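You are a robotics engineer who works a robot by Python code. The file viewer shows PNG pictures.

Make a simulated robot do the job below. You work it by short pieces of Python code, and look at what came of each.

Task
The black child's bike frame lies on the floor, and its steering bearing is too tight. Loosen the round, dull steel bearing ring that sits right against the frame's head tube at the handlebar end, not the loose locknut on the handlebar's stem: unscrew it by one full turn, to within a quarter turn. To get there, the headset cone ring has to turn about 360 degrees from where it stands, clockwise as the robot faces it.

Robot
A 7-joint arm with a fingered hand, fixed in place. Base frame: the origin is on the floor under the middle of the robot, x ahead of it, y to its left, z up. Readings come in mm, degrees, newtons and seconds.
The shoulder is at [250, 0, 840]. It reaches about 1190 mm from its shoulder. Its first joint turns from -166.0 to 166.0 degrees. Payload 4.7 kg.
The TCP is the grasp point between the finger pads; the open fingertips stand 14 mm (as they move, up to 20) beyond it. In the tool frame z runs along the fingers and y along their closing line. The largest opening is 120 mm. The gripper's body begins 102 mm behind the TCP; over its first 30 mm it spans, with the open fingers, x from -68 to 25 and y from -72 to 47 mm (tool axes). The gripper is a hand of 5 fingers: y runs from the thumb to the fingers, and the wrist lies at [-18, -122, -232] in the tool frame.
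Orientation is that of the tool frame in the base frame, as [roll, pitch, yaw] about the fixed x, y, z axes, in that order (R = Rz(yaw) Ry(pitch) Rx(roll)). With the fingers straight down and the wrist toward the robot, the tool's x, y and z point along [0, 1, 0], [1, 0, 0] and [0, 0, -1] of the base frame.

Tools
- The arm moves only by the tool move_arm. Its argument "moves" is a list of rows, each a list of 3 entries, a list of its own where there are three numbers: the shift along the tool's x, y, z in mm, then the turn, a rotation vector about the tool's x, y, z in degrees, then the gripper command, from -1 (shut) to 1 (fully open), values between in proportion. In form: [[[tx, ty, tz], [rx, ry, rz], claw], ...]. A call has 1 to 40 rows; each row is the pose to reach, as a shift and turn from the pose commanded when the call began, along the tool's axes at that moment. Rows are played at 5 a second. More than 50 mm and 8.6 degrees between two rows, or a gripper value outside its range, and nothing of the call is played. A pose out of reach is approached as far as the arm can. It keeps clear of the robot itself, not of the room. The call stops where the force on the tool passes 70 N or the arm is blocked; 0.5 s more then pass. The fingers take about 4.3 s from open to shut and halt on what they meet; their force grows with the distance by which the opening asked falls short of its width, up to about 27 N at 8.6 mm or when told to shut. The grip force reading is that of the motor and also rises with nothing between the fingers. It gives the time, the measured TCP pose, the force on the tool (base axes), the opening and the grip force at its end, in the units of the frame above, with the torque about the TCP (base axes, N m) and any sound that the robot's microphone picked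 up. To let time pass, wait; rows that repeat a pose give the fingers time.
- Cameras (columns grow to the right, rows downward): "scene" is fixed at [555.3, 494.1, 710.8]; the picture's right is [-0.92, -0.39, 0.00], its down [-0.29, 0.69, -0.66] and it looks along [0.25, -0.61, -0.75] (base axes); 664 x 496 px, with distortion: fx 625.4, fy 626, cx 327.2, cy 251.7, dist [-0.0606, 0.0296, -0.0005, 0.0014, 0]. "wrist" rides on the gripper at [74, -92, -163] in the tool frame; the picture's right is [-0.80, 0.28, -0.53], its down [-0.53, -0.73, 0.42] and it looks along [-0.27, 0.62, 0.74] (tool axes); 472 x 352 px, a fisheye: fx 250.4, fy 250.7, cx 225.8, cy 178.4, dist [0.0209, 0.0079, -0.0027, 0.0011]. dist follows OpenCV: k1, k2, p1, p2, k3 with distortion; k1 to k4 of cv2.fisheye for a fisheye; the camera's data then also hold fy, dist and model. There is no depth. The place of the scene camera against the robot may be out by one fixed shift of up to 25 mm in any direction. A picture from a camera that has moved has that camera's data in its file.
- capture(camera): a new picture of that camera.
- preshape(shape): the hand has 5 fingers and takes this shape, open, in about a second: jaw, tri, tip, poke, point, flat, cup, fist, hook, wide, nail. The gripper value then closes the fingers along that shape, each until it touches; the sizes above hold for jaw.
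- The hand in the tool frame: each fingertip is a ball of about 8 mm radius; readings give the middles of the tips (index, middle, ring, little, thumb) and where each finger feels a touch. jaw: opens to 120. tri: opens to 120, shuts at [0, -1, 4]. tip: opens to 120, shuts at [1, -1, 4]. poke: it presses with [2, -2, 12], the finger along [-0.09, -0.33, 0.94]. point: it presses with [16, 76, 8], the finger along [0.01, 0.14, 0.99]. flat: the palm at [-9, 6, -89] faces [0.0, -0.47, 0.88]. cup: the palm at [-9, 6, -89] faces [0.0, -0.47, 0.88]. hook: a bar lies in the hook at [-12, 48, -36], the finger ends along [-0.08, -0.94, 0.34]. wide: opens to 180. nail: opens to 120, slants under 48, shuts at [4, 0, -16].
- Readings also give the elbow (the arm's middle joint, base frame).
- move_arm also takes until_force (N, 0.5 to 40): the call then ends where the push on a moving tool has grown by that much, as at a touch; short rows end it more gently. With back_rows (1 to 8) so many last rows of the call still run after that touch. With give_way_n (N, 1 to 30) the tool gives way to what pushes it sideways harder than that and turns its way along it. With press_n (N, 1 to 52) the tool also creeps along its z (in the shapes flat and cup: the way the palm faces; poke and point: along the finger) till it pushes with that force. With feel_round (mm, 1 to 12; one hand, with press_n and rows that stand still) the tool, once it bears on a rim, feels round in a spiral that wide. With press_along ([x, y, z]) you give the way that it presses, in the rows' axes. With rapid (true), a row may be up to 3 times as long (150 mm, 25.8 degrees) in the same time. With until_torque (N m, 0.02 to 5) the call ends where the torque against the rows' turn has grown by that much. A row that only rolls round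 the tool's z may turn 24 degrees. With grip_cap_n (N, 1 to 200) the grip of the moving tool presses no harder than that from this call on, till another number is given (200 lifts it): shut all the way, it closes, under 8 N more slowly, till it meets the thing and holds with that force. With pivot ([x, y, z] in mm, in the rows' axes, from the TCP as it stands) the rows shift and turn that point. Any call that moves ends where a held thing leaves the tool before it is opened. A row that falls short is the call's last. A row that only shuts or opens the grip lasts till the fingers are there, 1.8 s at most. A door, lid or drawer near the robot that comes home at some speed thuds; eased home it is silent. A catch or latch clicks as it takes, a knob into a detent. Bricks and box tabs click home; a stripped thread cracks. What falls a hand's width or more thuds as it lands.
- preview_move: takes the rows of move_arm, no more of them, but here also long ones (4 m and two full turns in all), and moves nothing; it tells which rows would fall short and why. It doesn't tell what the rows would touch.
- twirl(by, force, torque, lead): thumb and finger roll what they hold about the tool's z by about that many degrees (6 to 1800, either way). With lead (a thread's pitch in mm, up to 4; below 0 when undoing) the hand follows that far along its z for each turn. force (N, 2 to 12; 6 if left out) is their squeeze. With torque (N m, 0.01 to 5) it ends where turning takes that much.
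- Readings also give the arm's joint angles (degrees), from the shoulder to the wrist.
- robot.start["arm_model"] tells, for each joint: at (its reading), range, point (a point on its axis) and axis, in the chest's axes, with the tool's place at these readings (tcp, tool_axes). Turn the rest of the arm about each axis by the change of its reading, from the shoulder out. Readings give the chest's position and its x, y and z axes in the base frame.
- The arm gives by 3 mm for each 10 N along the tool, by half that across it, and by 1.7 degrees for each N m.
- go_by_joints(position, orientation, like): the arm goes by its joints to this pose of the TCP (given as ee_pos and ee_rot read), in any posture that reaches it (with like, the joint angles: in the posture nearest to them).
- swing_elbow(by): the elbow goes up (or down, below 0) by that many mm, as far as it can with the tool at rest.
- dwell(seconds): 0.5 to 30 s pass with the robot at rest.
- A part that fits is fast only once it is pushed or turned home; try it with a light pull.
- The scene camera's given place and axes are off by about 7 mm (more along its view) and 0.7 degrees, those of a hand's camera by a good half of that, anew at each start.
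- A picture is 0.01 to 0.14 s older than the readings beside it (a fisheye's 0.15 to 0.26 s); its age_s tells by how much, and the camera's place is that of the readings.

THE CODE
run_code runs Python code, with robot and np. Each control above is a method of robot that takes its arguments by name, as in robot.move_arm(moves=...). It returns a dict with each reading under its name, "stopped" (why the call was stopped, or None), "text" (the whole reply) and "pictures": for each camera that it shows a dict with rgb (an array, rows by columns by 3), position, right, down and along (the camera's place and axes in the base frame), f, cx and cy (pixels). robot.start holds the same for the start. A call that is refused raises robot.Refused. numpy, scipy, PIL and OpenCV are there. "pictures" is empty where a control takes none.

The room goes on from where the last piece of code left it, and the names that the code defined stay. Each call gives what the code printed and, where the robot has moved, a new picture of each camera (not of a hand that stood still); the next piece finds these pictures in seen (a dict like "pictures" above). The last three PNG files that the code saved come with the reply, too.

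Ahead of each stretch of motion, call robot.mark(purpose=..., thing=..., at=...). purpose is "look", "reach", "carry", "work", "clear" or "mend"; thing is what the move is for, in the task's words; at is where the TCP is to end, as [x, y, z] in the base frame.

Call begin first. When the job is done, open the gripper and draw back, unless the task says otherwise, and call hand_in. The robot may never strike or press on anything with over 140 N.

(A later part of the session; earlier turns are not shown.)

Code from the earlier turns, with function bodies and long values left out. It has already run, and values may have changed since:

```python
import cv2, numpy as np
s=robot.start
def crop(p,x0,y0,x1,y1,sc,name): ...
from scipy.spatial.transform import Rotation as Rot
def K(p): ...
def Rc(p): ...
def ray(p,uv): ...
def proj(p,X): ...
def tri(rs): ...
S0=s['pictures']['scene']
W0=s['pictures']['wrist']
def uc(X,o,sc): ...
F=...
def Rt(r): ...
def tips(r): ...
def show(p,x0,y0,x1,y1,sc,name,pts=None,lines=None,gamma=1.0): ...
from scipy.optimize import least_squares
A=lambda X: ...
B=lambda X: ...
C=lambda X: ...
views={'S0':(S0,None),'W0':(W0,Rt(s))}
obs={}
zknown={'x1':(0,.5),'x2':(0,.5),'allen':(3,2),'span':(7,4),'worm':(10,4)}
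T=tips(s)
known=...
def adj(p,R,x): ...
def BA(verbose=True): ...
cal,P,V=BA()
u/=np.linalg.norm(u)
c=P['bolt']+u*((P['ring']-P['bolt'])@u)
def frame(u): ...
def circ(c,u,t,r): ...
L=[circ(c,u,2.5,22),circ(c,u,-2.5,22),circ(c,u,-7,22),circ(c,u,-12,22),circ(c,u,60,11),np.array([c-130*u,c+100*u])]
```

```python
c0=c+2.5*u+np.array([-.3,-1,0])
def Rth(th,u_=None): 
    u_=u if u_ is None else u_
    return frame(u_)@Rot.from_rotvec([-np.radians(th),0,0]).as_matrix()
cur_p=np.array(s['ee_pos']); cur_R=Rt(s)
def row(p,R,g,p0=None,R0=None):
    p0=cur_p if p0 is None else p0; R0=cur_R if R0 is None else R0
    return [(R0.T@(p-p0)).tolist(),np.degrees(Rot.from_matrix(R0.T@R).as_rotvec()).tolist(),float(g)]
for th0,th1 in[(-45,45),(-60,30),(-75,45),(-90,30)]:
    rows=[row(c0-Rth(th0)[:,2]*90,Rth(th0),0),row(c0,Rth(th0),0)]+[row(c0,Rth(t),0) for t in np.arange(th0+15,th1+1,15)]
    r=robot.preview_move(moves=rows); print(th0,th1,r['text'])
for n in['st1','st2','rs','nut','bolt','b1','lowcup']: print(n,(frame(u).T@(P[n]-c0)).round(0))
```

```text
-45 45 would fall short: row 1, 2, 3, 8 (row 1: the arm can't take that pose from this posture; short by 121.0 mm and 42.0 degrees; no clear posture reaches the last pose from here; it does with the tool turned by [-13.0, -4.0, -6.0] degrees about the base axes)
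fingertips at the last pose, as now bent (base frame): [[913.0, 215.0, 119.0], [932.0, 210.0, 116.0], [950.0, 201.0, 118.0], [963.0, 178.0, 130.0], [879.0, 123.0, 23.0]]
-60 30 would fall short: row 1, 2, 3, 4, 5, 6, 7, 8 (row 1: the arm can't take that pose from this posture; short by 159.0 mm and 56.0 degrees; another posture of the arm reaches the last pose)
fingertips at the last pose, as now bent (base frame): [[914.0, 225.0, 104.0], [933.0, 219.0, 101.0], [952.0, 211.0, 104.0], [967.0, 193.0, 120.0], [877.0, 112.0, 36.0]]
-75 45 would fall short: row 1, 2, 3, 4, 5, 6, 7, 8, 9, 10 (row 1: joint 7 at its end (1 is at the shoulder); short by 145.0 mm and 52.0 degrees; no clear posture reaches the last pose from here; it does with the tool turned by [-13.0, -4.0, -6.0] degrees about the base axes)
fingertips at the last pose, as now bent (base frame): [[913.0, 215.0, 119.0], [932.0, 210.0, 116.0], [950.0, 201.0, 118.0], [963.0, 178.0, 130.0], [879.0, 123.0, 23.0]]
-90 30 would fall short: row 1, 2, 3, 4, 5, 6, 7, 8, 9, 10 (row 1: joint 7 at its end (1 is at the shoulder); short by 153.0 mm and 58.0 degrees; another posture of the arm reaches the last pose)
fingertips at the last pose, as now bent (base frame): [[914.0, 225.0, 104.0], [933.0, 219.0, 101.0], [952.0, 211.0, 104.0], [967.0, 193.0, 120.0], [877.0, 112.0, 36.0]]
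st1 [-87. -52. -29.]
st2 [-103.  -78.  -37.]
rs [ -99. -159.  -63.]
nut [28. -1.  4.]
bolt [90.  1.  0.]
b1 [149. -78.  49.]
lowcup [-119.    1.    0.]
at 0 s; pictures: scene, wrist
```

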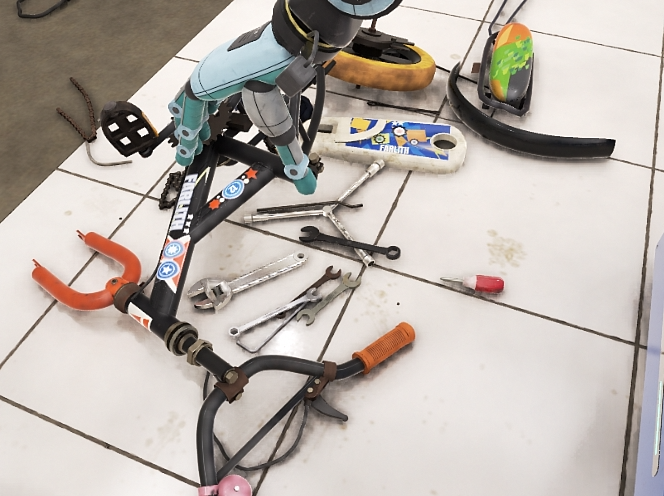

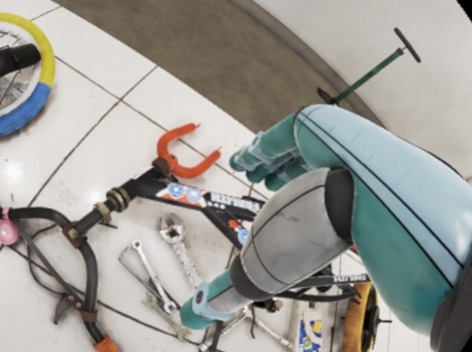

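```python
M=s['arm_model']; chest=np.array(s['chest position'])
q0=np.array(M['at']); pts=np.array(M['point']); ax=np.array(M['axis']); rng=np.array(M['range'])
def fk(q,allp=False):
    R=np.eye(3); t=np.zeros(3); J=[]
    for i in range(7):
        J.append(R@pts[i]+t+chest)
        Ri=Rot.from_rotvec(ax[i]/np.linalg.norm(ax[i])*np.radians(q[i]-q0[i])).as_matrix()
        t=t+R@(pts[i]-Ri@pts[i]); R=R@Ri
    p=R@np.array(M['tcp'])+t+chest; RR=R@np.array(M['tool_axes']).T
    return (p,RR,np.array(J)) if allp else (p,RR)
def ik(p,R,qs,w=.02):
    def res(q):
        pp,RR=fk(q); return np.concatenate([pp-p,5*np.degrees(Rot.from_matrix(R.T@RR).as_rotvec()),w*(q-qs)])
    o=least_squares(res,np.clip(qs,rng[:,0]+.01,rng[:,1]-.01),bounds=(rng[:,0],rng[:,1]))
    return o.x,np.linalg.norm(o.fun[:6])
print(fk(q0))
print('j7 axis in tool',np.array(M['tool_axes'])@ax[6], np.array(M['tool_axes'])@(pts[5]-M['tcp']))
for name,flip in(('A',np.eye(3)),('B',np.diag([-1,-1,1.]))):
    q=q0.copy()
    q,e=ik(c0,Rth(0)@flip,q); qq=q.copy()
    for sgn in(1,-1):
        q=qq.copy()
        for th in range(0,sgn*91,sgn*10):
            q,e=ik(c0,Rth(th)@flip,q); print(name,th,q.round(0),round(e,1),fk(q,1)[2][5].round(0))
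```

```text
(array([834.2,  72.1, 303.9]), array([[ 3.e-04,  1.e+00,  0.e+00],
       [ 1.e+00, -3.e-04, -3.e-04],
       [-3.e-04,  0.e+00, -1.e+00]]))
j7 axis in tool [-7.9880000e-05  6.0180015e-01  7.9860015e-01] [ -17.80644 -122.49469 -232.29469]
A 0 [  -3.  100.    6.   54. -103.  -37.   44.] 0.0 [901.  36. 302.]
A 10 [ -0. 102.   7.  52. -96. -46.  35.] 0.0 [887.   1. 277.]
A 20 [  3. 106.   7.  48. -91. -55.  30.] 0.0 [873. -30. 246.]
A 30 [  5. 112.   6.  42. -89. -65.  29.] 0.0 [861. -55. 210.]
A 40 [  7. 118.  10.  26. -87. -74.  33.] 0.0 [850. -74. 169.]
A 50 [  8. 118.  20.  16. -82. -80.  32.] 22.1 [826. -80. 151.]
A 60 [  8. 118.  22.  15. -77. -86.  29.] 48.2 [803. -81. 137.]
A 70 [  8. 118.  24.  15. -72. -91.  28.] 75.7 [783. -78. 126.]
A 80 [  8. 118.  25.  15. -67. -96.  27.] 104.0 [765. -72. 116.]
A 90 [   7.  118.   27.   15.  -62. -102.   27.] 132.7 [749. -62. 107.]
A 0 [  -3.  100.    6.   54. -103.  -37.   44.] 0.0 [901.  36. 302.]
A -10 [  -6.  100.    3.   55. -118.  -31.   59.] 0.0 [916.  76. 319.]
A -20 [ -10.  102.   -1.   54. -140.  -28.   83.] 0.0 [931. 118. 329.]
A -30 [ -13.  105.   -4.   49. -163.  -32.  107.] 0.0 [946. 161. 332.]
A -40 [ -13.  107.  -10.   54. -164.  -32.  108.] 44.7 [941. 165. 334.]
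A -50 [ -14.  107.  -10.   56. -164.  -32.  108.] 93.2 [936. 166. 335.]
A -60 [ -14.  106.  -10.   58. -164.  -33.  108.] 141.6 [932. 168. 337.]
A -70 [ -14.  106.  -10.   58. -164.  -34.  109.] 190.0 [929. 170. 337.]
A -80 [ -14.  106.  -10.   58. -164.  -36.  110.] 238.4 [927. 174. 337.]
A -90 [ -15.  106.  -10.   57. -164.  -39.  112.] 286.4 [930. 180. 335.]
B 0 [-22. 117.  -4.  24. 155. -74. -38.] 0.0 [944. 280. 305.]
B 10 [-19. 104.   4.  39. 159. -56. -38.] 0.0 [933. 239. 323.]
B 20 [-16. 102.  -2.  54. 164. -42. -43.] 0.1 [920. 197. 333.]
B 30 [-15. 103. -10.  68. 164. -27. -43.] 25.3 [887. 167. 337.]
B 40 [-13. 101. -10.  76. 164. -13. -43.] 51.8 [853. 144. 334.]
B 50 [-12. 101. -10.  81. 164.  -0. -41.] 79.1 [820. 126. 327.]
B 60 [ -3. 106. -11.  71.  68.  25.  47.] 0.1 [861.  31. 295.]
B 70 [  0. 109. -10.  69.  80.  34.  33.] 0.0 [847.  -3. 268.]
B 80 [  3. 113. -10.  65.  86.  43.  27.] 0.0 [834. -31. 234.]
B 90 [  5. 118.  -9.  58.  88.  52.  25.] 0.0 [822. -53. 196.]
B 0 [-22. 117.  -4.  24. 155. -74. -38.] 0.0 [944. 280. 305.]
B -10 [-24. 118.   1.  16. 150. -82. -37.] 23.0 [931. 306. 298.]
B -20 [-26. 118.   2.  16. 146. -87. -35.] 49.1 [914. 326. 290.]
B -30 [-28. 118.   3.  16. 141. -91. -34.] 75.8 [897. 342. 281.]
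B -40 [-29. 118.   4.  16. 137. -96. -34.] 102.7 [879. 355. 270.]
B -50 [ -31.  118.    5.   16.  132. -100.  -34.] 129.4 [861. 364. 257.]
B -60 [ -32.  118.    7.   16.  127. -104.  -36.] 155.7 [841. 370. 243.]
B -70 [ -33.  118.    9.   16.  121. -108.  -38.] 181.1 [820. 373. 228.]
B -80 [ -34.  118.   11.   16.  114. -112.  -42.] 205.1 [797. 371. 210.]
B -90 [ -35.  118.   13.   16.  107. -115.  -46.] 227.4 [774. 364. 191.]
at 0 s; pictures: none, as the robot has not moved
```

```python
def Rtb(th,be,u_=None):
    return Rth(th,u_)@Rot.from_rotvec([0,-np.radians(be),0]).as_matrix()
print(Rtb(0,20)[:,2])
for be in(0,10,20,30):
  for br,qs in(('flip',[-10,100,0,55,30,30,-90]),):
    qq,e=ik(c0,Rtb(-20,be),np.array(qs,float))
    out={}
    for sgn in(1,-1):
        q=qq.copy()
        for th in (range(-20,51,10) if sgn>0 else range(-20,-101,-10)):
            q,e=ik(c0,Rtb(th,be),q); out[th]=(q.round(0),round(e,1),(c0+Rtb(th,be)@[74,-92,-163]).round(0))
    for th in sorted(out): print(be,br,th,*out[th])
```

```text
[ 0.22879415 -0.07534461 -0.9705547 ]
0 flip -100 [-28. 118.   3.  15. -37.  80. -34.] 130.4 [891. 354. 142.]
0 flip -90 [-27. 118.   2.  15. -32.  76. -35.] 103.6 [890. 341. 172.]
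0 flip -80 [-25. 118.   1.  15. -27.  72. -37.] 77.0 [887. 322. 198.]
0 flip -70 [-23. 118.   0.  15. -21.  68. -40.] 51.1 [882. 300. 222.]
0 flip -60 [-21. 118.  -0.  15. -15.  64. -44.] 26.3 [875. 274. 241.]
0 flip -50 [-19. 118.  -1.  16.  -8.  60. -49.] 3.1 [868. 245. 255.]
0 flip -40 [-16. 110.  -5.  40.   1.  42. -57.] 0.0 [859. 215. 263.]
0 flip -30 [-13. 104.  -2.  49.  17.  32. -73.] 0.0 [849. 184. 266.]
0 flip -20 [-10. 101.   1.  53.  40.  28. -97.] 0.0 [838. 154. 264.]
0 flip -10 [  -6.   98.    7.   52.   62.   31. -120.] 0.0 [828. 124. 256.]
0 flip 0 [  -3.   97.   12.   50.   76.   38. -135.] 0.0 [817.  96. 242.]
0 flip 10 [  -0.   99.   13.   48.   84.   46. -144.] 0.0 [807.  71. 224.]
0 flip 20 [   3.  103.   13.   44.   88.   56. -149.] 0.0 [797.  50. 201.]
0 flip 30 [   5.  109.   11.   38.   91.   65. -150.] 0.0 [789.  33. 175.]
0 flip 40 [   7.  118.   10.   26.   93.   74. -148.] 0.0 [781.  20. 146.]
0 flip 50 [   8.  118.   20.   16.   98.   80. -148.] 22.0 [775.  13. 114.]
10 flip -100 [-30. 118.   5.  15. -42.  78. -39.] 112.1 [861. 348. 148.]
10 flip -90 [-29. 118.   3.  15. -37.  73. -39.] 85.3 [859. 335. 175.]
10 flip -80 [-27. 118.   2.  15. -32.  69. -40.] 58.5 [856. 316. 199.]
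10 flip -70 [-25. 118.   1.  15. -27.  65. -42.] 32.0 [851. 295. 219.]
10 flip -60 [-23. 118.   1.  16. -21.  60. -45.] 6.4 [845. 270. 236.]
10 flip -50 [-21. 107.   3.  35. -16.  43. -46.] 0.0 [837. 243. 248.]
10 flip -40 [-18.  99.   8.  44.  -7.  29. -54.] 0.0 [829. 215. 254.]
10 flip -30 [-15.  95.  11.  51.  16.  19. -77.] 0.0 [819. 186. 256.]
10 flip -20 [ -11.   90.   18.   51.   54.   17. -116.] 0.0 [810. 158. 252.]
10 flip -10 [  -8.   84.   34.   40.   75.   24. -137.] 0.0 [800. 130. 244.]
10 flip 0 [  -5.   84.   42.   33.   87.   32. -149.] 0.0 [790. 105. 230.]
10 flip 10 [  -1.   86.   44.   29.   93.   42. -156.] 0.0 [780.  83. 212.]
10 flip 20 [   2.   91.   43.   25.   97.   52. -159.] 0.0 [772.  64. 190.]
10 flip 30 [   4.   98.   40.   21.  100.   61. -160.] 0.0 [764.  49. 165.]
10 flip 40 [   6.  107.   33.   16.  102.   70. -158.] 0.0 [757.  38. 137.]
10 flip 50 [   7.  118.   22.   15.  106.   79. -157.] 4.1 [752.  33. 107.]
20 flip -100 [-32. 118.   6.  15. -46.  75. -43.] 92.0 [832. 337. 154.]
20 flip -90 [-30. 118.   5.  15. -42.  70. -42.] 65.5 [830. 323. 177.]
20 flip -80 [-29. 118.   4.  15. -38.  66. -42.] 38.9 [827. 305. 198.]
20 flip -70 [-27. 118.   3.  15. -33.  61. -43.] 12.3 [822. 285. 215.]
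20 flip -60 [-25. 106.  20.  13. -29.  51. -43.] 0.0 [816. 262. 228.]
20 flip -50 [-22.  93.  34.  17. -25.  38. -44.] 0.0 [808. 237. 237.]
20 flip -40 [-20.  86.  42.  21. -17.  25. -50.] 0.0 [800. 211. 242.]
20 flip -30 [-16.  81.  44.  29.   6.  13. -71.] 0.0 [792. 185. 242.]
20 flip -20 [ -13.   77.   53.   24.   54.   12. -119.] 0.0 [783. 159. 236.]
20 flip -10 [ -10.   77.   69.    3.   69.   20. -133.] 0.0 [774. 135. 227.]
20 flip 0 [  -6.   78.   70.    2.   89.   28. -152.] 0.0 [765. 113. 213.]
20 flip 10 [  -3.   82.   69.    2.   99.   38. -161.] 0.0 [757.  94. 195.]
20 flip 20 [   0.   87.   65.    2.  105.   48. -165.] 0.0 [749.  78. 174.]
20 flip 30 [   3.   94.   59.    2.  108.   58. -167.] 0.0 [743.  66. 150.]
20 flip 40 [   5.  103.   50.    2.  111.   67. -166.] 0.0 [737.  59. 124.]
20 flip 50 [   6.  115.   38.    2.  114.   76. -164.] 0.0 [733.  55.  97.]
30 flip -100 [ -34.  111.  -10.   69.   95.  -50. -172.] 173.6 [806. 321. 160.]
30 flip -90 [ -32.  110.  -10.   69.   96.  -45. -172.] 141.6 [804. 307. 179.]
30 flip -80 [ -31.  108.  -10.   69.   97.  -39. -172.] 110.3 [800. 290. 196.]
30 flip -70 [ -29.  107.  -10.   69.   98.  -33. -172.] 79.9 [795. 270. 209.]
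30 flip -60 [ -27.  106.  -10.   69.   99.  -26. -172.] 50.8 [789. 249. 219.]
30 flip -50 [ -24.  104.  -10.   70.  100.  -18. -172.] 23.3 [782. 226. 224.]
30 flip -40 [ -21.  102.   -8.   70.   96.  -10. -167.] 0.1 [775. 203. 226.]
30 flip -30 [-18.  97.  -1.  72.  14.  -9. -84.] 0.0 [767. 180. 223.]
30 flip -20 [-15.  94.   4.  73. -20. -18. -50.] 0.0 [759. 159. 216.]
30 flip -10 [-11.  95.   5.  75. -31. -29. -39.] 0.0 [751. 138. 206.]
30 flip 0 [ -8.  97.   5.  75. -38. -40. -33.] 0.0 [744. 120. 191.]
30 flip 10 [ -5.  99.   5.  73. -43. -50. -28.] 0.0 [737. 105. 174.]
30 flip 20 [ -2. 103.   5.  70. -47. -60. -24.] 0.0 [730.  93. 154.]
30 flip 30 [  1. 108.   5.  65. -50. -69. -19.] 0.0 [725.  85. 132.]
30 flip 40 [  3. 114.   4.  59. -52. -77. -14.] 0.0 [721.  80. 108.]
30 flip 50 [  4. 118.   8.  46. -52. -84.  -7.] 0.0 [718.  79.  84.]
at 0 s; pictures: none, as the robot has not moved
```

```python
BE=12; TH0=-50
Rp=Rtb(TH0,BE); pp=c0-Rp[:,2]*75
qp,e=ik(pp,Rp,np.array([-21,85,15,55,-16,43,-46.])); print(pp,qp,e)
for f in np.linspace(0,1,11):
    p,R,J=fk(q0+(qp-q0)*f,1); print(p.round(0),(p+R@[7,76,12]).round(0),(p+R@[0,-79,12]).round(0),(p+R@[-60,76,0]).round(0),J[3].round(0))
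print(Rot.from_matrix(Rp).as_euler('xyz',degrees=True))
```

```text
[906.91766277 222.49640264 120.97906   ] [-24.89356058 100.06449965   6.51578091  36.84018512 -16.67267951
  43.56915863 -43.04100535] 0.006483194648130893
[834.  72. 304.] [910.  79. 292.] [755.  72. 292.] [910.  12. 304.] [682.  51. 970.]
[851.  98. 272.] [925. 115. 254.] [772.  87. 266.] [935.  49. 268.] [691.  66. 944.]
[865. 122. 242.] [934. 148. 218.] [788. 100. 243.] [954.  84. 234.] [699.  82. 917.]
[877. 144. 215.] [940. 177. 185.] [804. 112. 223.] [969. 118. 203.] [703.  98. 890.]
[885. 162. 192.] [941. 202. 155.] [819. 121. 205.] [980. 149. 174.] [706. 114. 861.]
[893. 178. 171.] [940. 223. 129.] [833. 129. 191.] [987. 177. 148.] [705. 129. 833.]
[898. 191. 153.] [936. 239. 106.] [847. 136. 181.] [990. 201. 124.] [703. 144. 804.]
[902. 202. 139.] [931. 250.  87.] [861. 142. 173.] [990. 222. 104.] [698. 158. 774.]
[905. 210. 129.] [924. 258.  72.] [874. 149. 170.] [988. 239.  87.] [690. 172. 745.]
[907. 217. 123.] [917. 262.  61.] [886. 156. 170.] [983. 252.  74.] [680. 184. 716.]
[907. 222. 121.] [908. 263.  55.] [896. 163. 173.] [976. 261.  65.] [668. 195. 687.]
[-130.35069587    1.6966658   170.94123385]
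at 0 s; pictures: none, as the robot has not moved
```

```python
robot.mark(purpose='reach',thing='headset cone ring',at=pp.round(0).tolist())
r=robot.preshape(shape='tip'); print(r['text'])
r=robot.go_by_joints(position=pp.tolist(),orientation=Rot.from_matrix(Rp).as_euler('xyz',degrees=True).tolist(),like=qp.tolist()); print(r['text'])
cur_p=pp.copy();cur_R=Rp.copy(); r1=r
```

```text
clock: 0.9
ee_pos: [835.0, 71.6, 303.2]
ee_rot: [180.0, -0.1, 89.8]
ft_force: [0.6, 0.3, -0.3]
wrist_torque: [0.01, 0.01, -0.01]
width: 116.1
gripper_force: 0.1
shape: tip
fingertips: [[0.2, 63.9, 5.0], [-10.8, -3.8, -50.2], [-30.0, -8.0, -64.2], [-43.3, -11.2, -66.0], [0.5, -68.7, 2.7]]
joint angles: [-6.7, 50.9, 34.7, 96.1, 6.6, -38.7, 0.3]
elbow: [684.1, 52.0, 972.1]
chest position: [249.4, 0.2, 839.8]
chest axes: [[1.0, 0.0001, -0.0001], [-0.0001, 1.0, 0.0], [0.0001, 0.0, 1.0]]
clock: 4.3
ee_pos: [907.3, 223.4, 121.4]
ee_rot: [-130.6, 1.9, 171.0]
ft_force: [0.1, 0.2, -0.3]
wrist_torque: [-0.03, 0.01, 0.01]
width: 112.5
gripper_force: 0.1
shape: tip
fingertips: [[0.3, 65.3, 4.1], [-11.0, -3.9, -56.3], [-29.4, -7.9, -65.6], [-43.0, -10.3, -72.3], [0.5, -68.7, 2.7]]
joint angles: [-24.9, 101.3, 3.0, 39.8, -16.8, 42.7, -42.9]
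elbow: [670.8, 194.1, 692.9]
chest position: [249.4, 0.3, 839.8]
chest axes: [[1.0, 0.0, -0.0001], [0.0, 1.0, -0.0001], [0.0001, 0.0001, 1.0]]
at 4 s; pictures: scene, wrist
```

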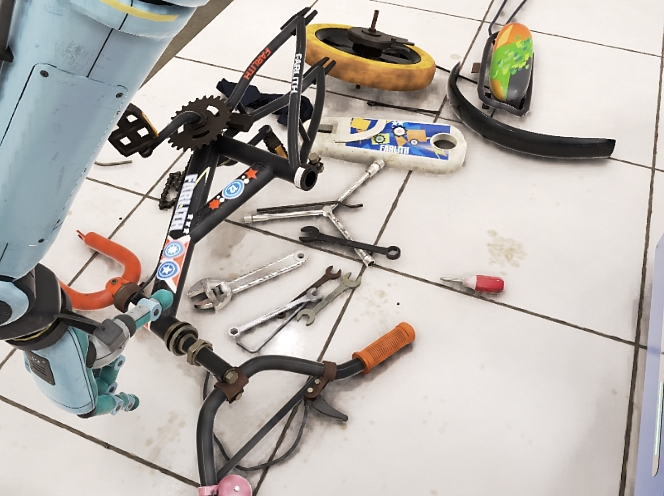

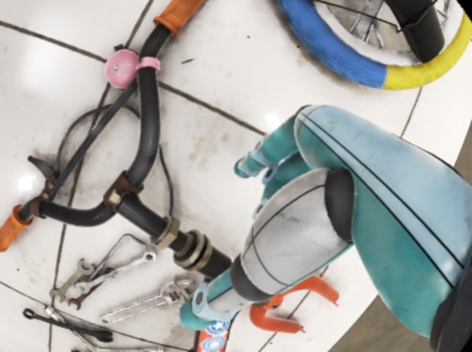

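```python
def cap(cam,n=6):
    ps=[robot.capture(camera=cam) for i in range(n)]
    p=dict(ps[-1]['pictures'][cam]); p['rgb']=np.mean([x['pictures'][cam]['rgb'] for x in ps],0).round().astype(np.uint8); return p
W1=cap('wrist',2); S1=cap('scene',2)
print({k:v for k,v in W1.items() if k!='rgb'})
show(W1,0,120,240,352,5,'a.png')
show(W1,100,180,240,290,9,'b.png',gamma=.7)
show(S1,90,270,260,430,7,'c.png',gamma=.7)
```

```text
{'position': array([839.7, 298.4, 292.3]), 'right': array([0.8805, 0.4481, 0.1542]), 'down': array([ 0.3908, -0.8707,  0.2986]), 'along': array([ 0.268 , -0.2027, -0.9418]), 'f': 250.4, 'cx': 225.8, 'cy': 178.4, 'fy': 250.7, 'dist': array([ 0.0209,  0.0079, -0.0027,  0.0011]), 'model': 'fisheye', 'age_s': 0.237}
at 6 s; pictures: a.png, b.png, c.png
```

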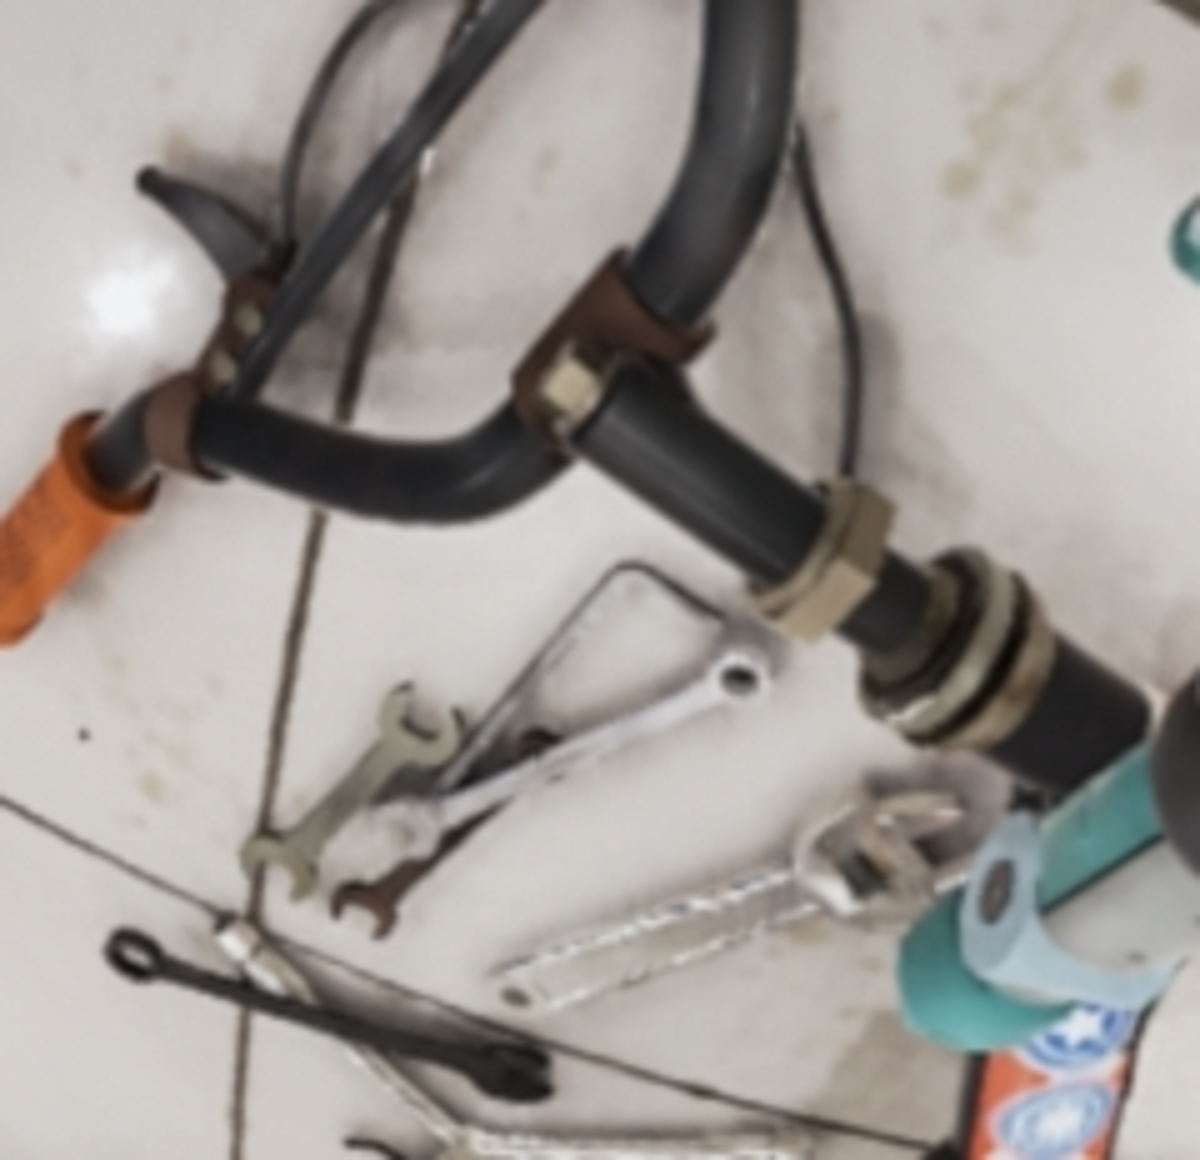

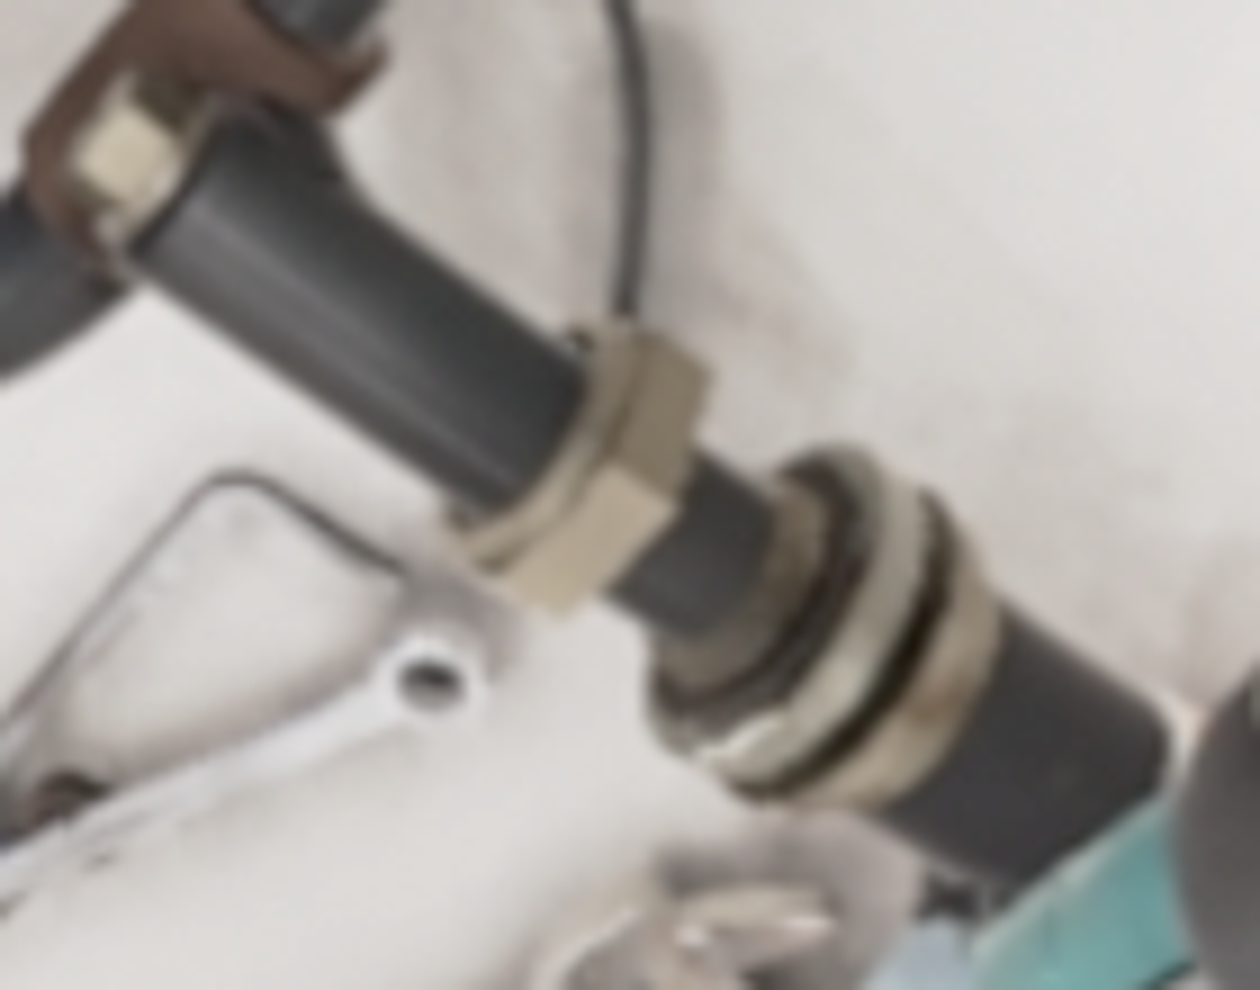

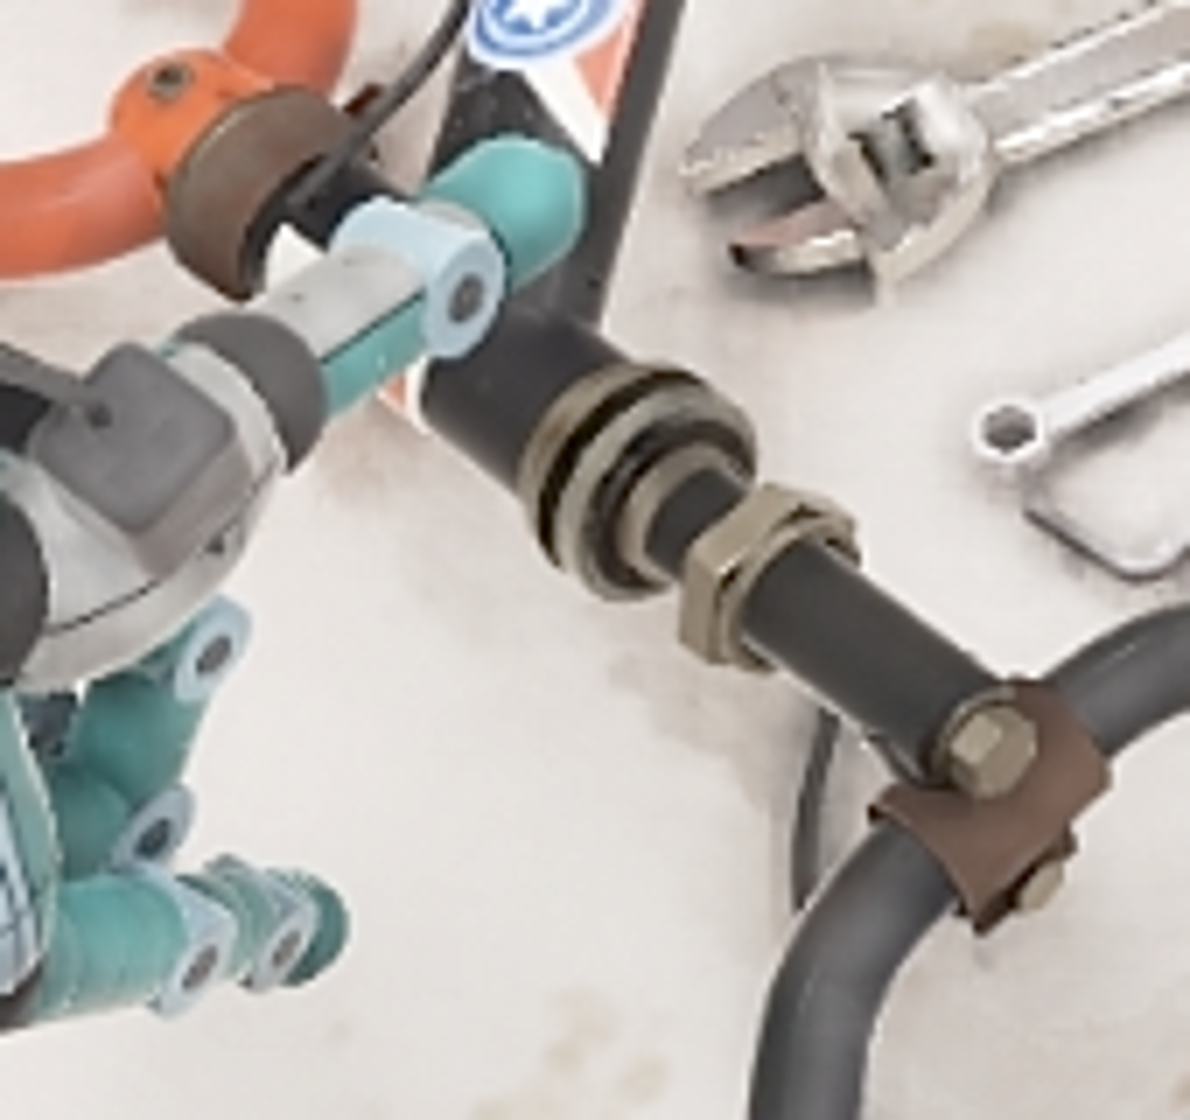

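```python
D=lambda X:uc(X,(0,120),5); E=lambda X:uc(X,(90,270),7)
views['W1']=(W1,Rt(r1))
for k,X in {'bolt':(572,385),'span':(740,678),'allen':(628,568),'lev':(148,180),'b1':(222,368),'b2':(247,320),'st1':(1082,1027),'st2':(1056,1121),'x2':(254,933),'worm':(860,872)}.items(): obs[k]['W1']=D(X)
obs['dot']={'S0':B((873,294)),'W1':D((84,735))}; zknown['dot']=(0.5,1)
obs['whole']={'S0':B((482,103)),'W1':D((516,995))}
obs['bring']={'S0':B((853,90)),'W1':D((133,954))}
obs['clampc']={'S0':E((872,810)),'W1':D((712,328))}
obs['clampd']={'S0':E((980,930)),'W1':D((620,250))}
obs['nutc']={'S0':E((722,575)),'W1':uc((612,462),(100,180),9)}
T1=tips(r1)
known+=[('S0',T1[0],E((298,925))),('S0',T1[4],E((520,203)))]
obs.pop('ring');obs.pop('nut')
cal,P,V=BA()
```

```text
[11.73  0.79 20.8   0.2  -0.32 -0.6  -2.05  1.02  4.91  0.21 -0.13  0.07] [3.15 3.32 2.66 0.21 0.19 0.25 1.35 1.08 1.43 0.14 0.19 0.21] 19.785889846065615
bolt [816.2 194.3  82.8] [0.8 1.  1.8] [[-0.2, -0.5], [0.4, 0.1], [-0.1, -0.7]]
fork [1036.1  120.9   75.2] [2.3 1.5 3.1] [[-0.2, -0.1], [-0.2, 0.3]]
span [874.2  96.   10. ] [1.  1.2 2. ] [[0.1, 0.0], [0.0, -0.0], [0.1, -0.0]]
worm [928.7  42.3  10.8] [1.9 2.6 3.2] [[-0.1, 1.1], [0.6, 0.1], [-0.1, 0.4]]
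lowcup [1012.3  129.6   61.1] [4.1 2.6 5.9] [[-0.0, -0.0], [-0.0, 0.0]]
x1 [1147.5  -97.1    0. ] [2.  1.9 0.5] [[-0.1, -0.1], [-0.2, 0.2]]
ft1 [1213.   102.3   22.4] [4.2 2.2 4.2] [[0.1, 0.1], [0.2, -0.2]]
ft2 [1188.4   26.6   21.2] [4.5 2.7 4.6] [[0.1, 0.1], [0.2, -0.1]]
st1 [967.8  88.4  93.7] [1.3 1.3 1.9] [[-0.2, -0.3], [-0.0, -0.0], [-0.2, -0.2]]
st2 [974.2  59.3 100.6] [1.4 1.4 1.9] [[0.1, -0.2], [-0.3, 0.1], [0.2, -0.0]]
rs [949.4 -18.1 125. ] [2.7 2.8 4.1] [[-0.1, -0.1], [-0.1, 0.1]]
b1 [730.4 139.5  40.2] [0.8 1.1 1.6] [[0.1, -0.1], [0.0, -0.1], [0.0, -0.1]]
b2 [733.9 153.8  40.1] [0.8 1.2 1.8] [[0.1, 0.0], [0.5, -0.4], [-0.2, -0.2]]
lev [684.7 160.   11.4] [0.9 1.2 1.7] [[-0.2, 0.1], [-0.1, 0.2], [0.0, 0.1]]
allen [836.5 112.    3.9] [0.8 1.  1.6] [[0.6, -0.0], [-0.0, -0.2], [0.3, -0.0]]
x2 [749.1 -99.9  -0. ] [1.7 2.3 0.5] [[-0.3, -1.1], [-0.7, -0.1], [-0.4, -0.1]]
dot [ 6.799e+02 -4.160e+01  2.000e-01] [1.2 1.6 1. ] [[-0.1, 0.1], [-0.2, 0.2]]
whole [845.2 -67.3   7.1] [1.3 2.9 2.8] [[0.1, 0.2], [0.1, 0.2]]
bring [ 712.3 -113.    22.4] [1.3 2.7 2.3] [[0.1, 0.2], [0.0, 0.3]]
clampc [835.8 206.3  63.8] [1.  1.5 3.2] [[-0.3, 2.0], [-0.2, 0.6]]
clampd [812.9 211.2  54.3] [0.9 1.4 3. ] [[0.3, -1.4], [0.3, -0.6]]
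nutc [872.9 184.5  88. ] [1.2 1.8 3.2] [[-0.0, 0.4], [-0.0, 0.3]]
S0 [ 0.5 -0.4]
S0 [0.3 0.6]
S0 [ 0.1 -0.2]
S0 [0.2 0.6]
W0 [0.3 1.1]
W0 [-0.8  1.2]
W0 [-0.6  1.3]
W0 [ 0.3 -0.4]
S0 [-0.7 -0.3]
S0 [-0.1  1.3]
at 6 s; pictures: none, as the robot has not moved
```

```python
from scipy.ndimage import map_coordinates
obs.pop('clampc');obs.pop('clampd'); cal,P,V=BA(False); print(cal.round(2))
def gray(p): return p['rgb'].astype(float).mean(2)
def sil(p,c,u,t,r,sg):
    X=c+u*t; v=X-p['position']; vp=v-u*(v@u); d=np.linalg.norm(vp); vp/=d
    n=np.cross(u,vp)*sg; return X+r*(n*np.sqrt(1-(r/d)**2)-vp*r/d)
def edge(p,c,u,t,r,sg,w=5):
    rs=np.linspace(r-w,r+w,81); U=proj(p,[sil(p,c,u,t,x,sg) for x in rs])
    g=map_coordinates(gray(p),[U[:,1],U[:,0]],order=3)
    lo,hi=g[:8].mean(),g[-8:].mean()
    if hi-lo<50: return None
    i=np.where(g<(lo+hi)/2)[0][-1]; return U[min(i,80)]
ed=[]
spec={'S0':[(t,0) for t in range(48,78,5)]+[(t,1) for t in(-22,-26,-30,-34)],'W0':[(t,0) for t in range(45,75,5)]+[(t,1) for t in(-22,-26,-30)],'W1':[(t,0) for t in range(45,75,5)]+[(t,1) for t in(-22,-26,-30,-34)]}
for v,l in spec.items():
    for t,k in l:
        for sg in(1,-1):
            e=edge(V[v],c0,u,t,[11,17][k],sg)
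            if e is not None: ed.append((v,k,t,sg,e))
F0=frame(u)
def axis_of(x):
    uu=u+F0[:,1]*x[2]+F0[:,2]*x[3]; return c0+F0[:,1]*x[0]+F0[:,2]*x[1],uu/np.linalg.norm(uu)
def res(x):
    cc,uu=axis_of(x); r=[]
    for v,k,t,sg,e in ed:
        o,d=ray(V[v],e); n=np.cross(uu,d); n/=np.linalg.norm(n); r.append(abs((o-cc)@n)-x[4+k])
    return np.array(r)
o=least_squares(res,[0,0,0,0,11,17],loss='soft_l1',f_scale=.4); c1,u1=axis_of(o.x); print(o.x,c1,u1)
for e,rr in zip(ed,res(o.x)): print(e[:4],round(rr,1),end='; ')
L=[circ(c1,u1,3,21.5),circ(c1,u1,-3,21.5),circ(c1,u1,-7,21.5),np.array([c1+t*u1 for t in range(-130,100,10)])]
show(V['S0'],150,305,230,375,13,'a.png',lines=L,gamma=.7)
show(V['W0'],85,175,145,230,16,'b.png',lines=L,gamma=.7)
show(V['W1'],155,215,225,285,14,'c.png',lines=L,gamma=.7)
```

```text
[11.86  0.79 20.85  0.2  -0.32 -0.61 -2.    1.04  4.93  0.21 -0.13  0.07]
[ 4.73014400e-01 -6.69776945e-01  8.48795732e-03 -2.16237583e-03
  9.99940977e+00  1.54506326e+01] [899.55337232 166.25290784  73.10655601] [-0.94160478  0.31901758  0.10774147]
('S0', 0, 48, 1) 0.2; ('S0', 0, 48, -1) -0.2; ('S0', 0, 53, 1) 0.2; ('S0', 0, 53, -1) -0.4; ('S0', 0, 58, 1) 0.3; ('S0', 0, 63, 1) 0.3; ('S0', 0, 63, -1) -0.7; ('S0', 0, 68, 1) 0.3; ('S0', 0, 68, -1) 1.1; ('S0', 0, 73, 1) 0.7; ('S0', 0, 73, -1) 2.2; ('S0', 1, -22, 1) 1.0; ('S0', 1, -22, -1) 0.5; ('S0', 1, -26, 1) 0.4; ('S0', 1, -26, -1) 0.4; ('S0', 1, -30, 1) 0.3; ('S0', 1, -30, -1) -0.1; ('S0', 1, -34, 1) 0.5; ('S0', 1, -34, -1) 0.1; ('W0', 0, 45, 1) 3.6; ('W0', 0, 45, -1) 0.0; ('W0', 0, 50, 1) -0.6; ('W0', 0, 50, -1) -0.2; ('W0', 0, 55, 1) -0.5; ('W0', 0, 55, -1) -0.1; ('W0', 0, 60, 1) -0.3; ('W0', 0, 60, -1) 0.0; ('W0', 0, 65, 1) -0.2; ('W0', 0, 65, -1) -0.0; ('W0', 0, 70, 1) 0.9; ('W0', 0, 70, -1) 0.3; ('W0', 1, -22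, 1) 0.0; ('W0', 1, -22, -1) 0.0; ('W0', 1, -26, 1) -0.4; ('W0', 1, -26, -1) -0.1; ('W0', 1, -30, 1) -0.4; ('W0', 1, -30, -1) -0.2; ('W1', 0, 45, 1) -0.4; ('W1', 0, 45, -1) -0.2; ('W1', 0, 50, 1) -0.2; ('W1', 0, 50, -1) -0.1; ('W1', 0, 55, 1) -0.3; ('W1', 0, 55, -1) -0.2; ('W1', 0, 60, 1) -0.1; ('W1', 0, 60, -1) -0.1; ('W1', 0, 65, 1) -0.1; ('W1', 0, 65, -1) 0.1; ('W1', 0, 70, 1) -0.1; ('W1', 0, 70, -1) 2.1; ('W1', 1, -22, -1) 0.4; ('W1', 1, -26, 1) -0.7; ('W1', 1, -26, -1) 0.0; ('W1', 1, -30, 1) -0.4; ('W1', 1, -30, -1) -0.3; ('W1', 1, -34, 1) -0.2; ('W1', 1, -34, -1) -0.4;
at 6 s; pictures: a.png, b.png, c.png
```

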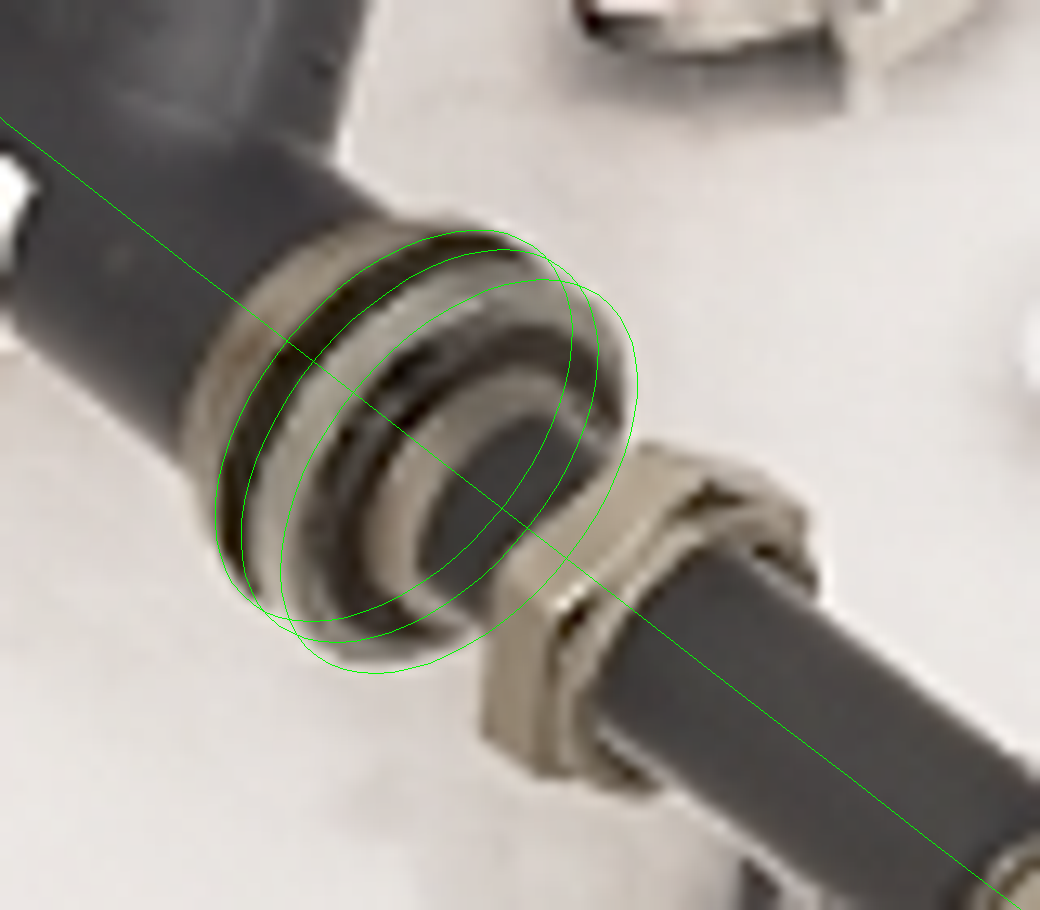

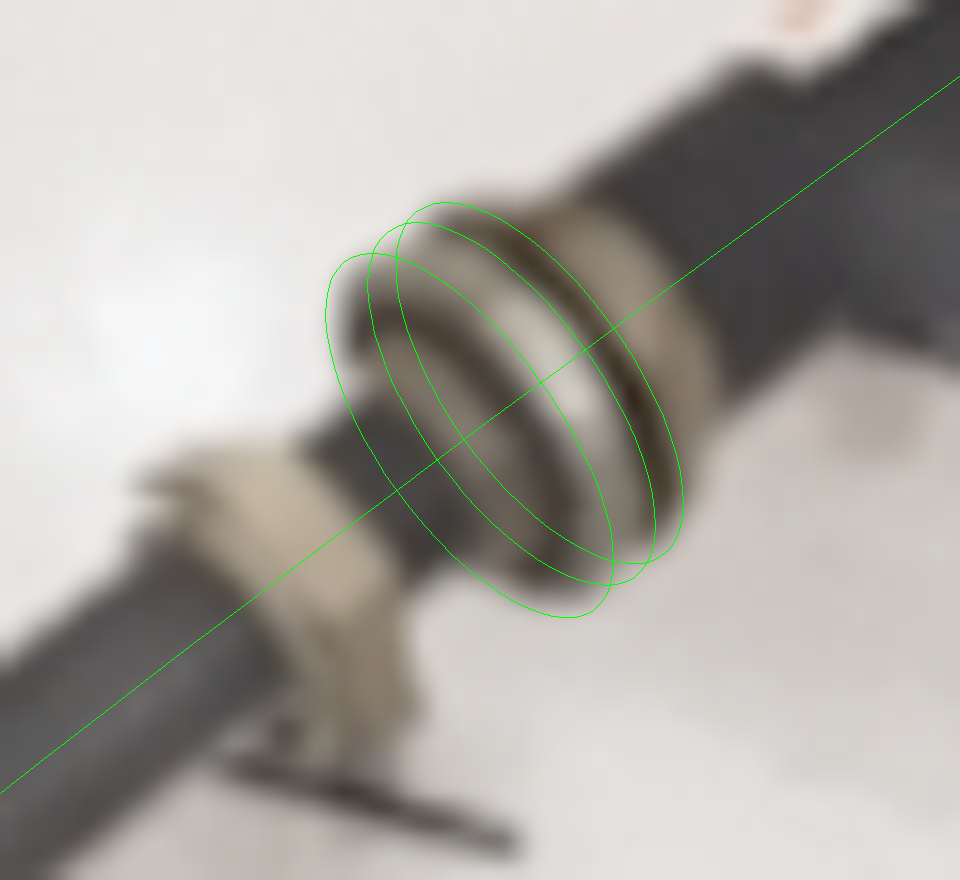

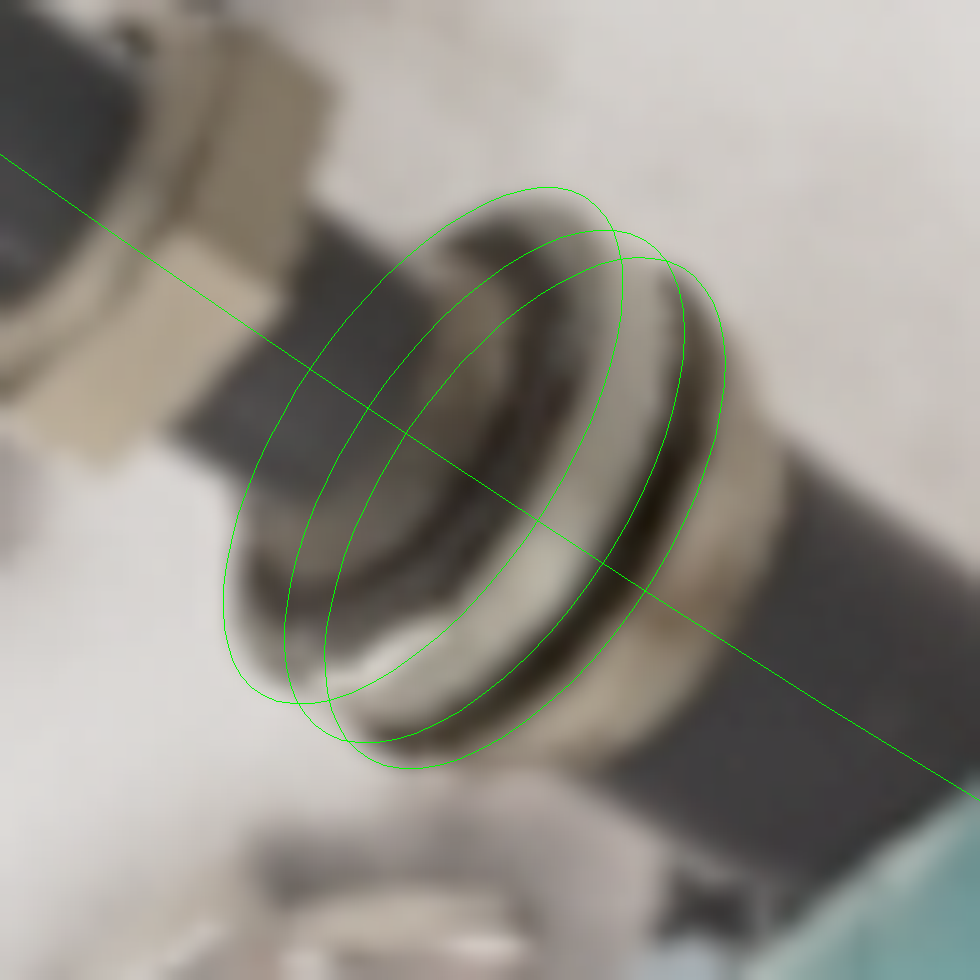

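```python
for nm,X in(('pip',(155,835)),('dip',(212,650))):
    o_,d_=ray(V['S0'],E(X)); R=Rt(r1); ol=R.T@(o_-r1['ee_pos']); dl=R.T@d_; print(nm,(ol+dl*(-3-ol[0])/dl[0]).round(0))
PIN=np.array([.5,-1.3,3.7])
cc=c1+.5*u1; uu=u1.copy()
def pose(th,back=0):
    R=Rtb(th,BE,uu); return cc-R@PIN-R[:,2]*back,R
def rows_of(L): return [row(p,R,g) for p,R,g in L]
def go(L,**kw):
    global cur_p,cur_R
    r=robot.move_arm(moves=rows_of(L),**kw)
    if r['stopped'] is None: cur_p,cur_R=L[-1][0].copy(),L[-1][1].copy()
    else: print('STOPPED',r['stopped']); cur_p,cur_R=np.array(r['ee_pos']),Rt(r)
    return r
print(robot.preview_move(moves=rows_of([(*pose(-50,40),0),(*pose(-50),0)]+[(*pose(t),0) for t in np.arange(-42.5,43,7.5)]+[(*pose(t),0) for t in np.arange(35,-56,-7.5)]))['text'])
```

```text
pip [ -3.  37. -37.]
dip [ -3.   3. -37.]
every row is in reach
fingertips at the last pose, as now bent (base frame): [[906.0, 204.0, 19.0], [917.0, 211.0, 110.0], [937.0, 214.0, 119.0], [950.0, 217.0, 125.0], [893.0, 129.0, 129.0]]
at 8 s; pictures: scene, wrist
```

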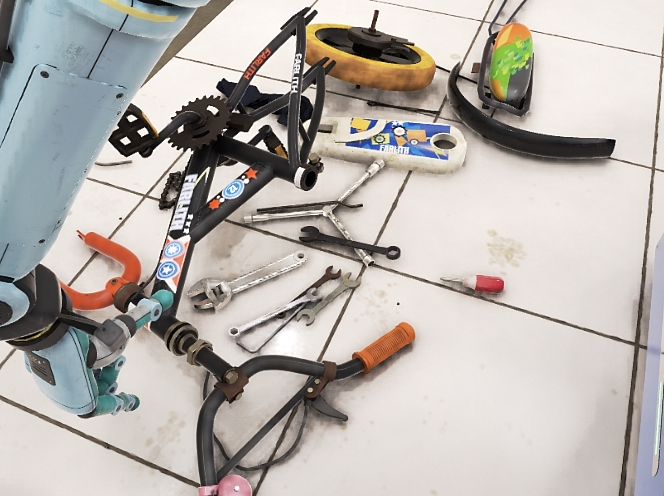

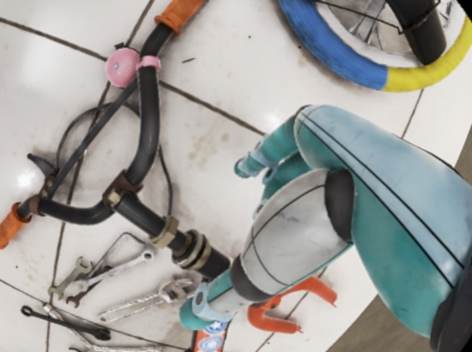

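```python
robot.mark(purpose='reach',thing='headset cone ring',at=pose(-50)[0].round(0).tolist())
bk=[72,66,59,52,45,38,31,24,18,12,7,3,0]
L=[(*pose(-50,b),max(-.03,1-.1*(i+1))) for i,b in enumerate(bk)]
r=go(L,until_force=6); print(r['text']); r2=r
def loc(r): 
    Fm=frame(uu); T=(tips(r)[[0,4]]-c1)@Fm
    return [(round(t[0],1),round(np.hypot(t[1],t[2]),1),round(np.degrees(np.arctan2(-t[1],-t[2])),1)) for t in T]
print(loc(r),cur_p)
```

```text
clock: 12.0
ee_pos: [900.3, 169.7, 74.6]
ee_rot: [-130.5, 1.8, 170.5]
ft_force: [0.2, 0.2, -0.2]
wrist_torque: [0.04, -0.01, 0.01]
width: 59.3
gripper_force: 0.1
shape: tip
fingertips: [[0.2, 37.6, 4.5], [-11.0, -3.9, -56.3], [-29.3, -8.7, -66.4], [-42.7, -9.8, -73.9], [-0.2, -39.0, 2.9]]
joint angles: [-21.3, 105.2, 3.8, 37.6, -18.3, 39.8, -44.2]
elbow: [670.5, 165.4, 656.2]
joints allow a turn about the tool's z of: [100.0, -10.0]
chest position: [249.4, 0.3, 839.8]
chest axes: [[1.0, 0.0, -0.0001], [0.0, 1.0, -0.0001], [0.0001, 0.0001, 1.0]]
[(np.float64(-0.3), np.float64(38.8), np.float64(-141.1)), (np.float64(-0.2), np.float64(37.9), np.float64(38.9))] [900.144644   169.94616988  74.57978809]
at 12 s; pictures: scene, wrist
```

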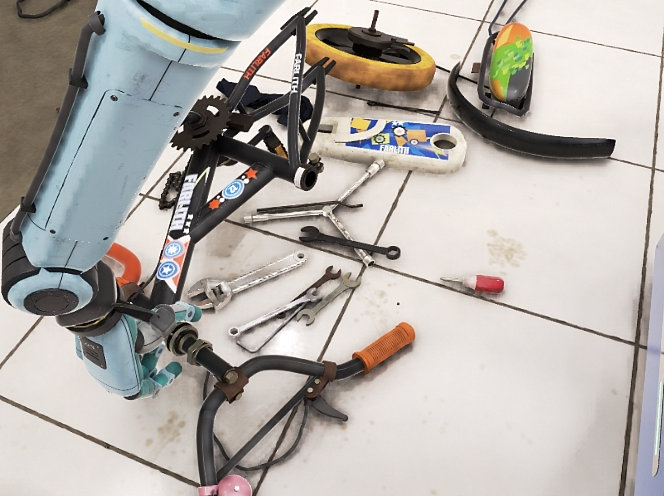

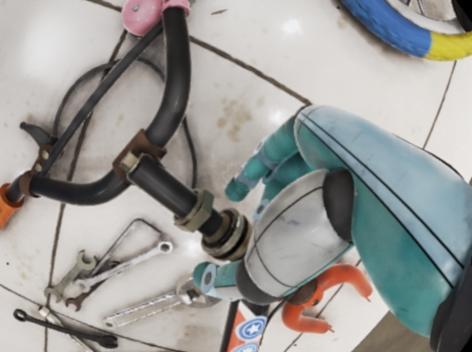

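```python
def look(r,gm=.7,ov=True):
    W=adj(seen['wrist'],Rt(r),cal); S=adj(seen['scene'],None,cal)
    T=tips(r)
    L=[circ(c1,u1,3,21),circ(c1,u1,-3,21),circ(c1,u1,-7,21),np.array([c1+t*u1 for t in range(-130,100,10)]),np.linspace(T[0],T[4],8)]
    show(W,170,165,280,305,8,'a.png',pts=T[[0,4]],lines=L,gamma=gm)
    show(S,135,290,235,395,9,'b.png',pts=T[[0,4]],lines=L,gamma=gm)
    show(W,185,190,265,280,12,'c.png',gamma=gm)
    return W,S
W2,S2=look(r2)
```

```text
at 12 s; pictures: a.png, b.png, c.png
```

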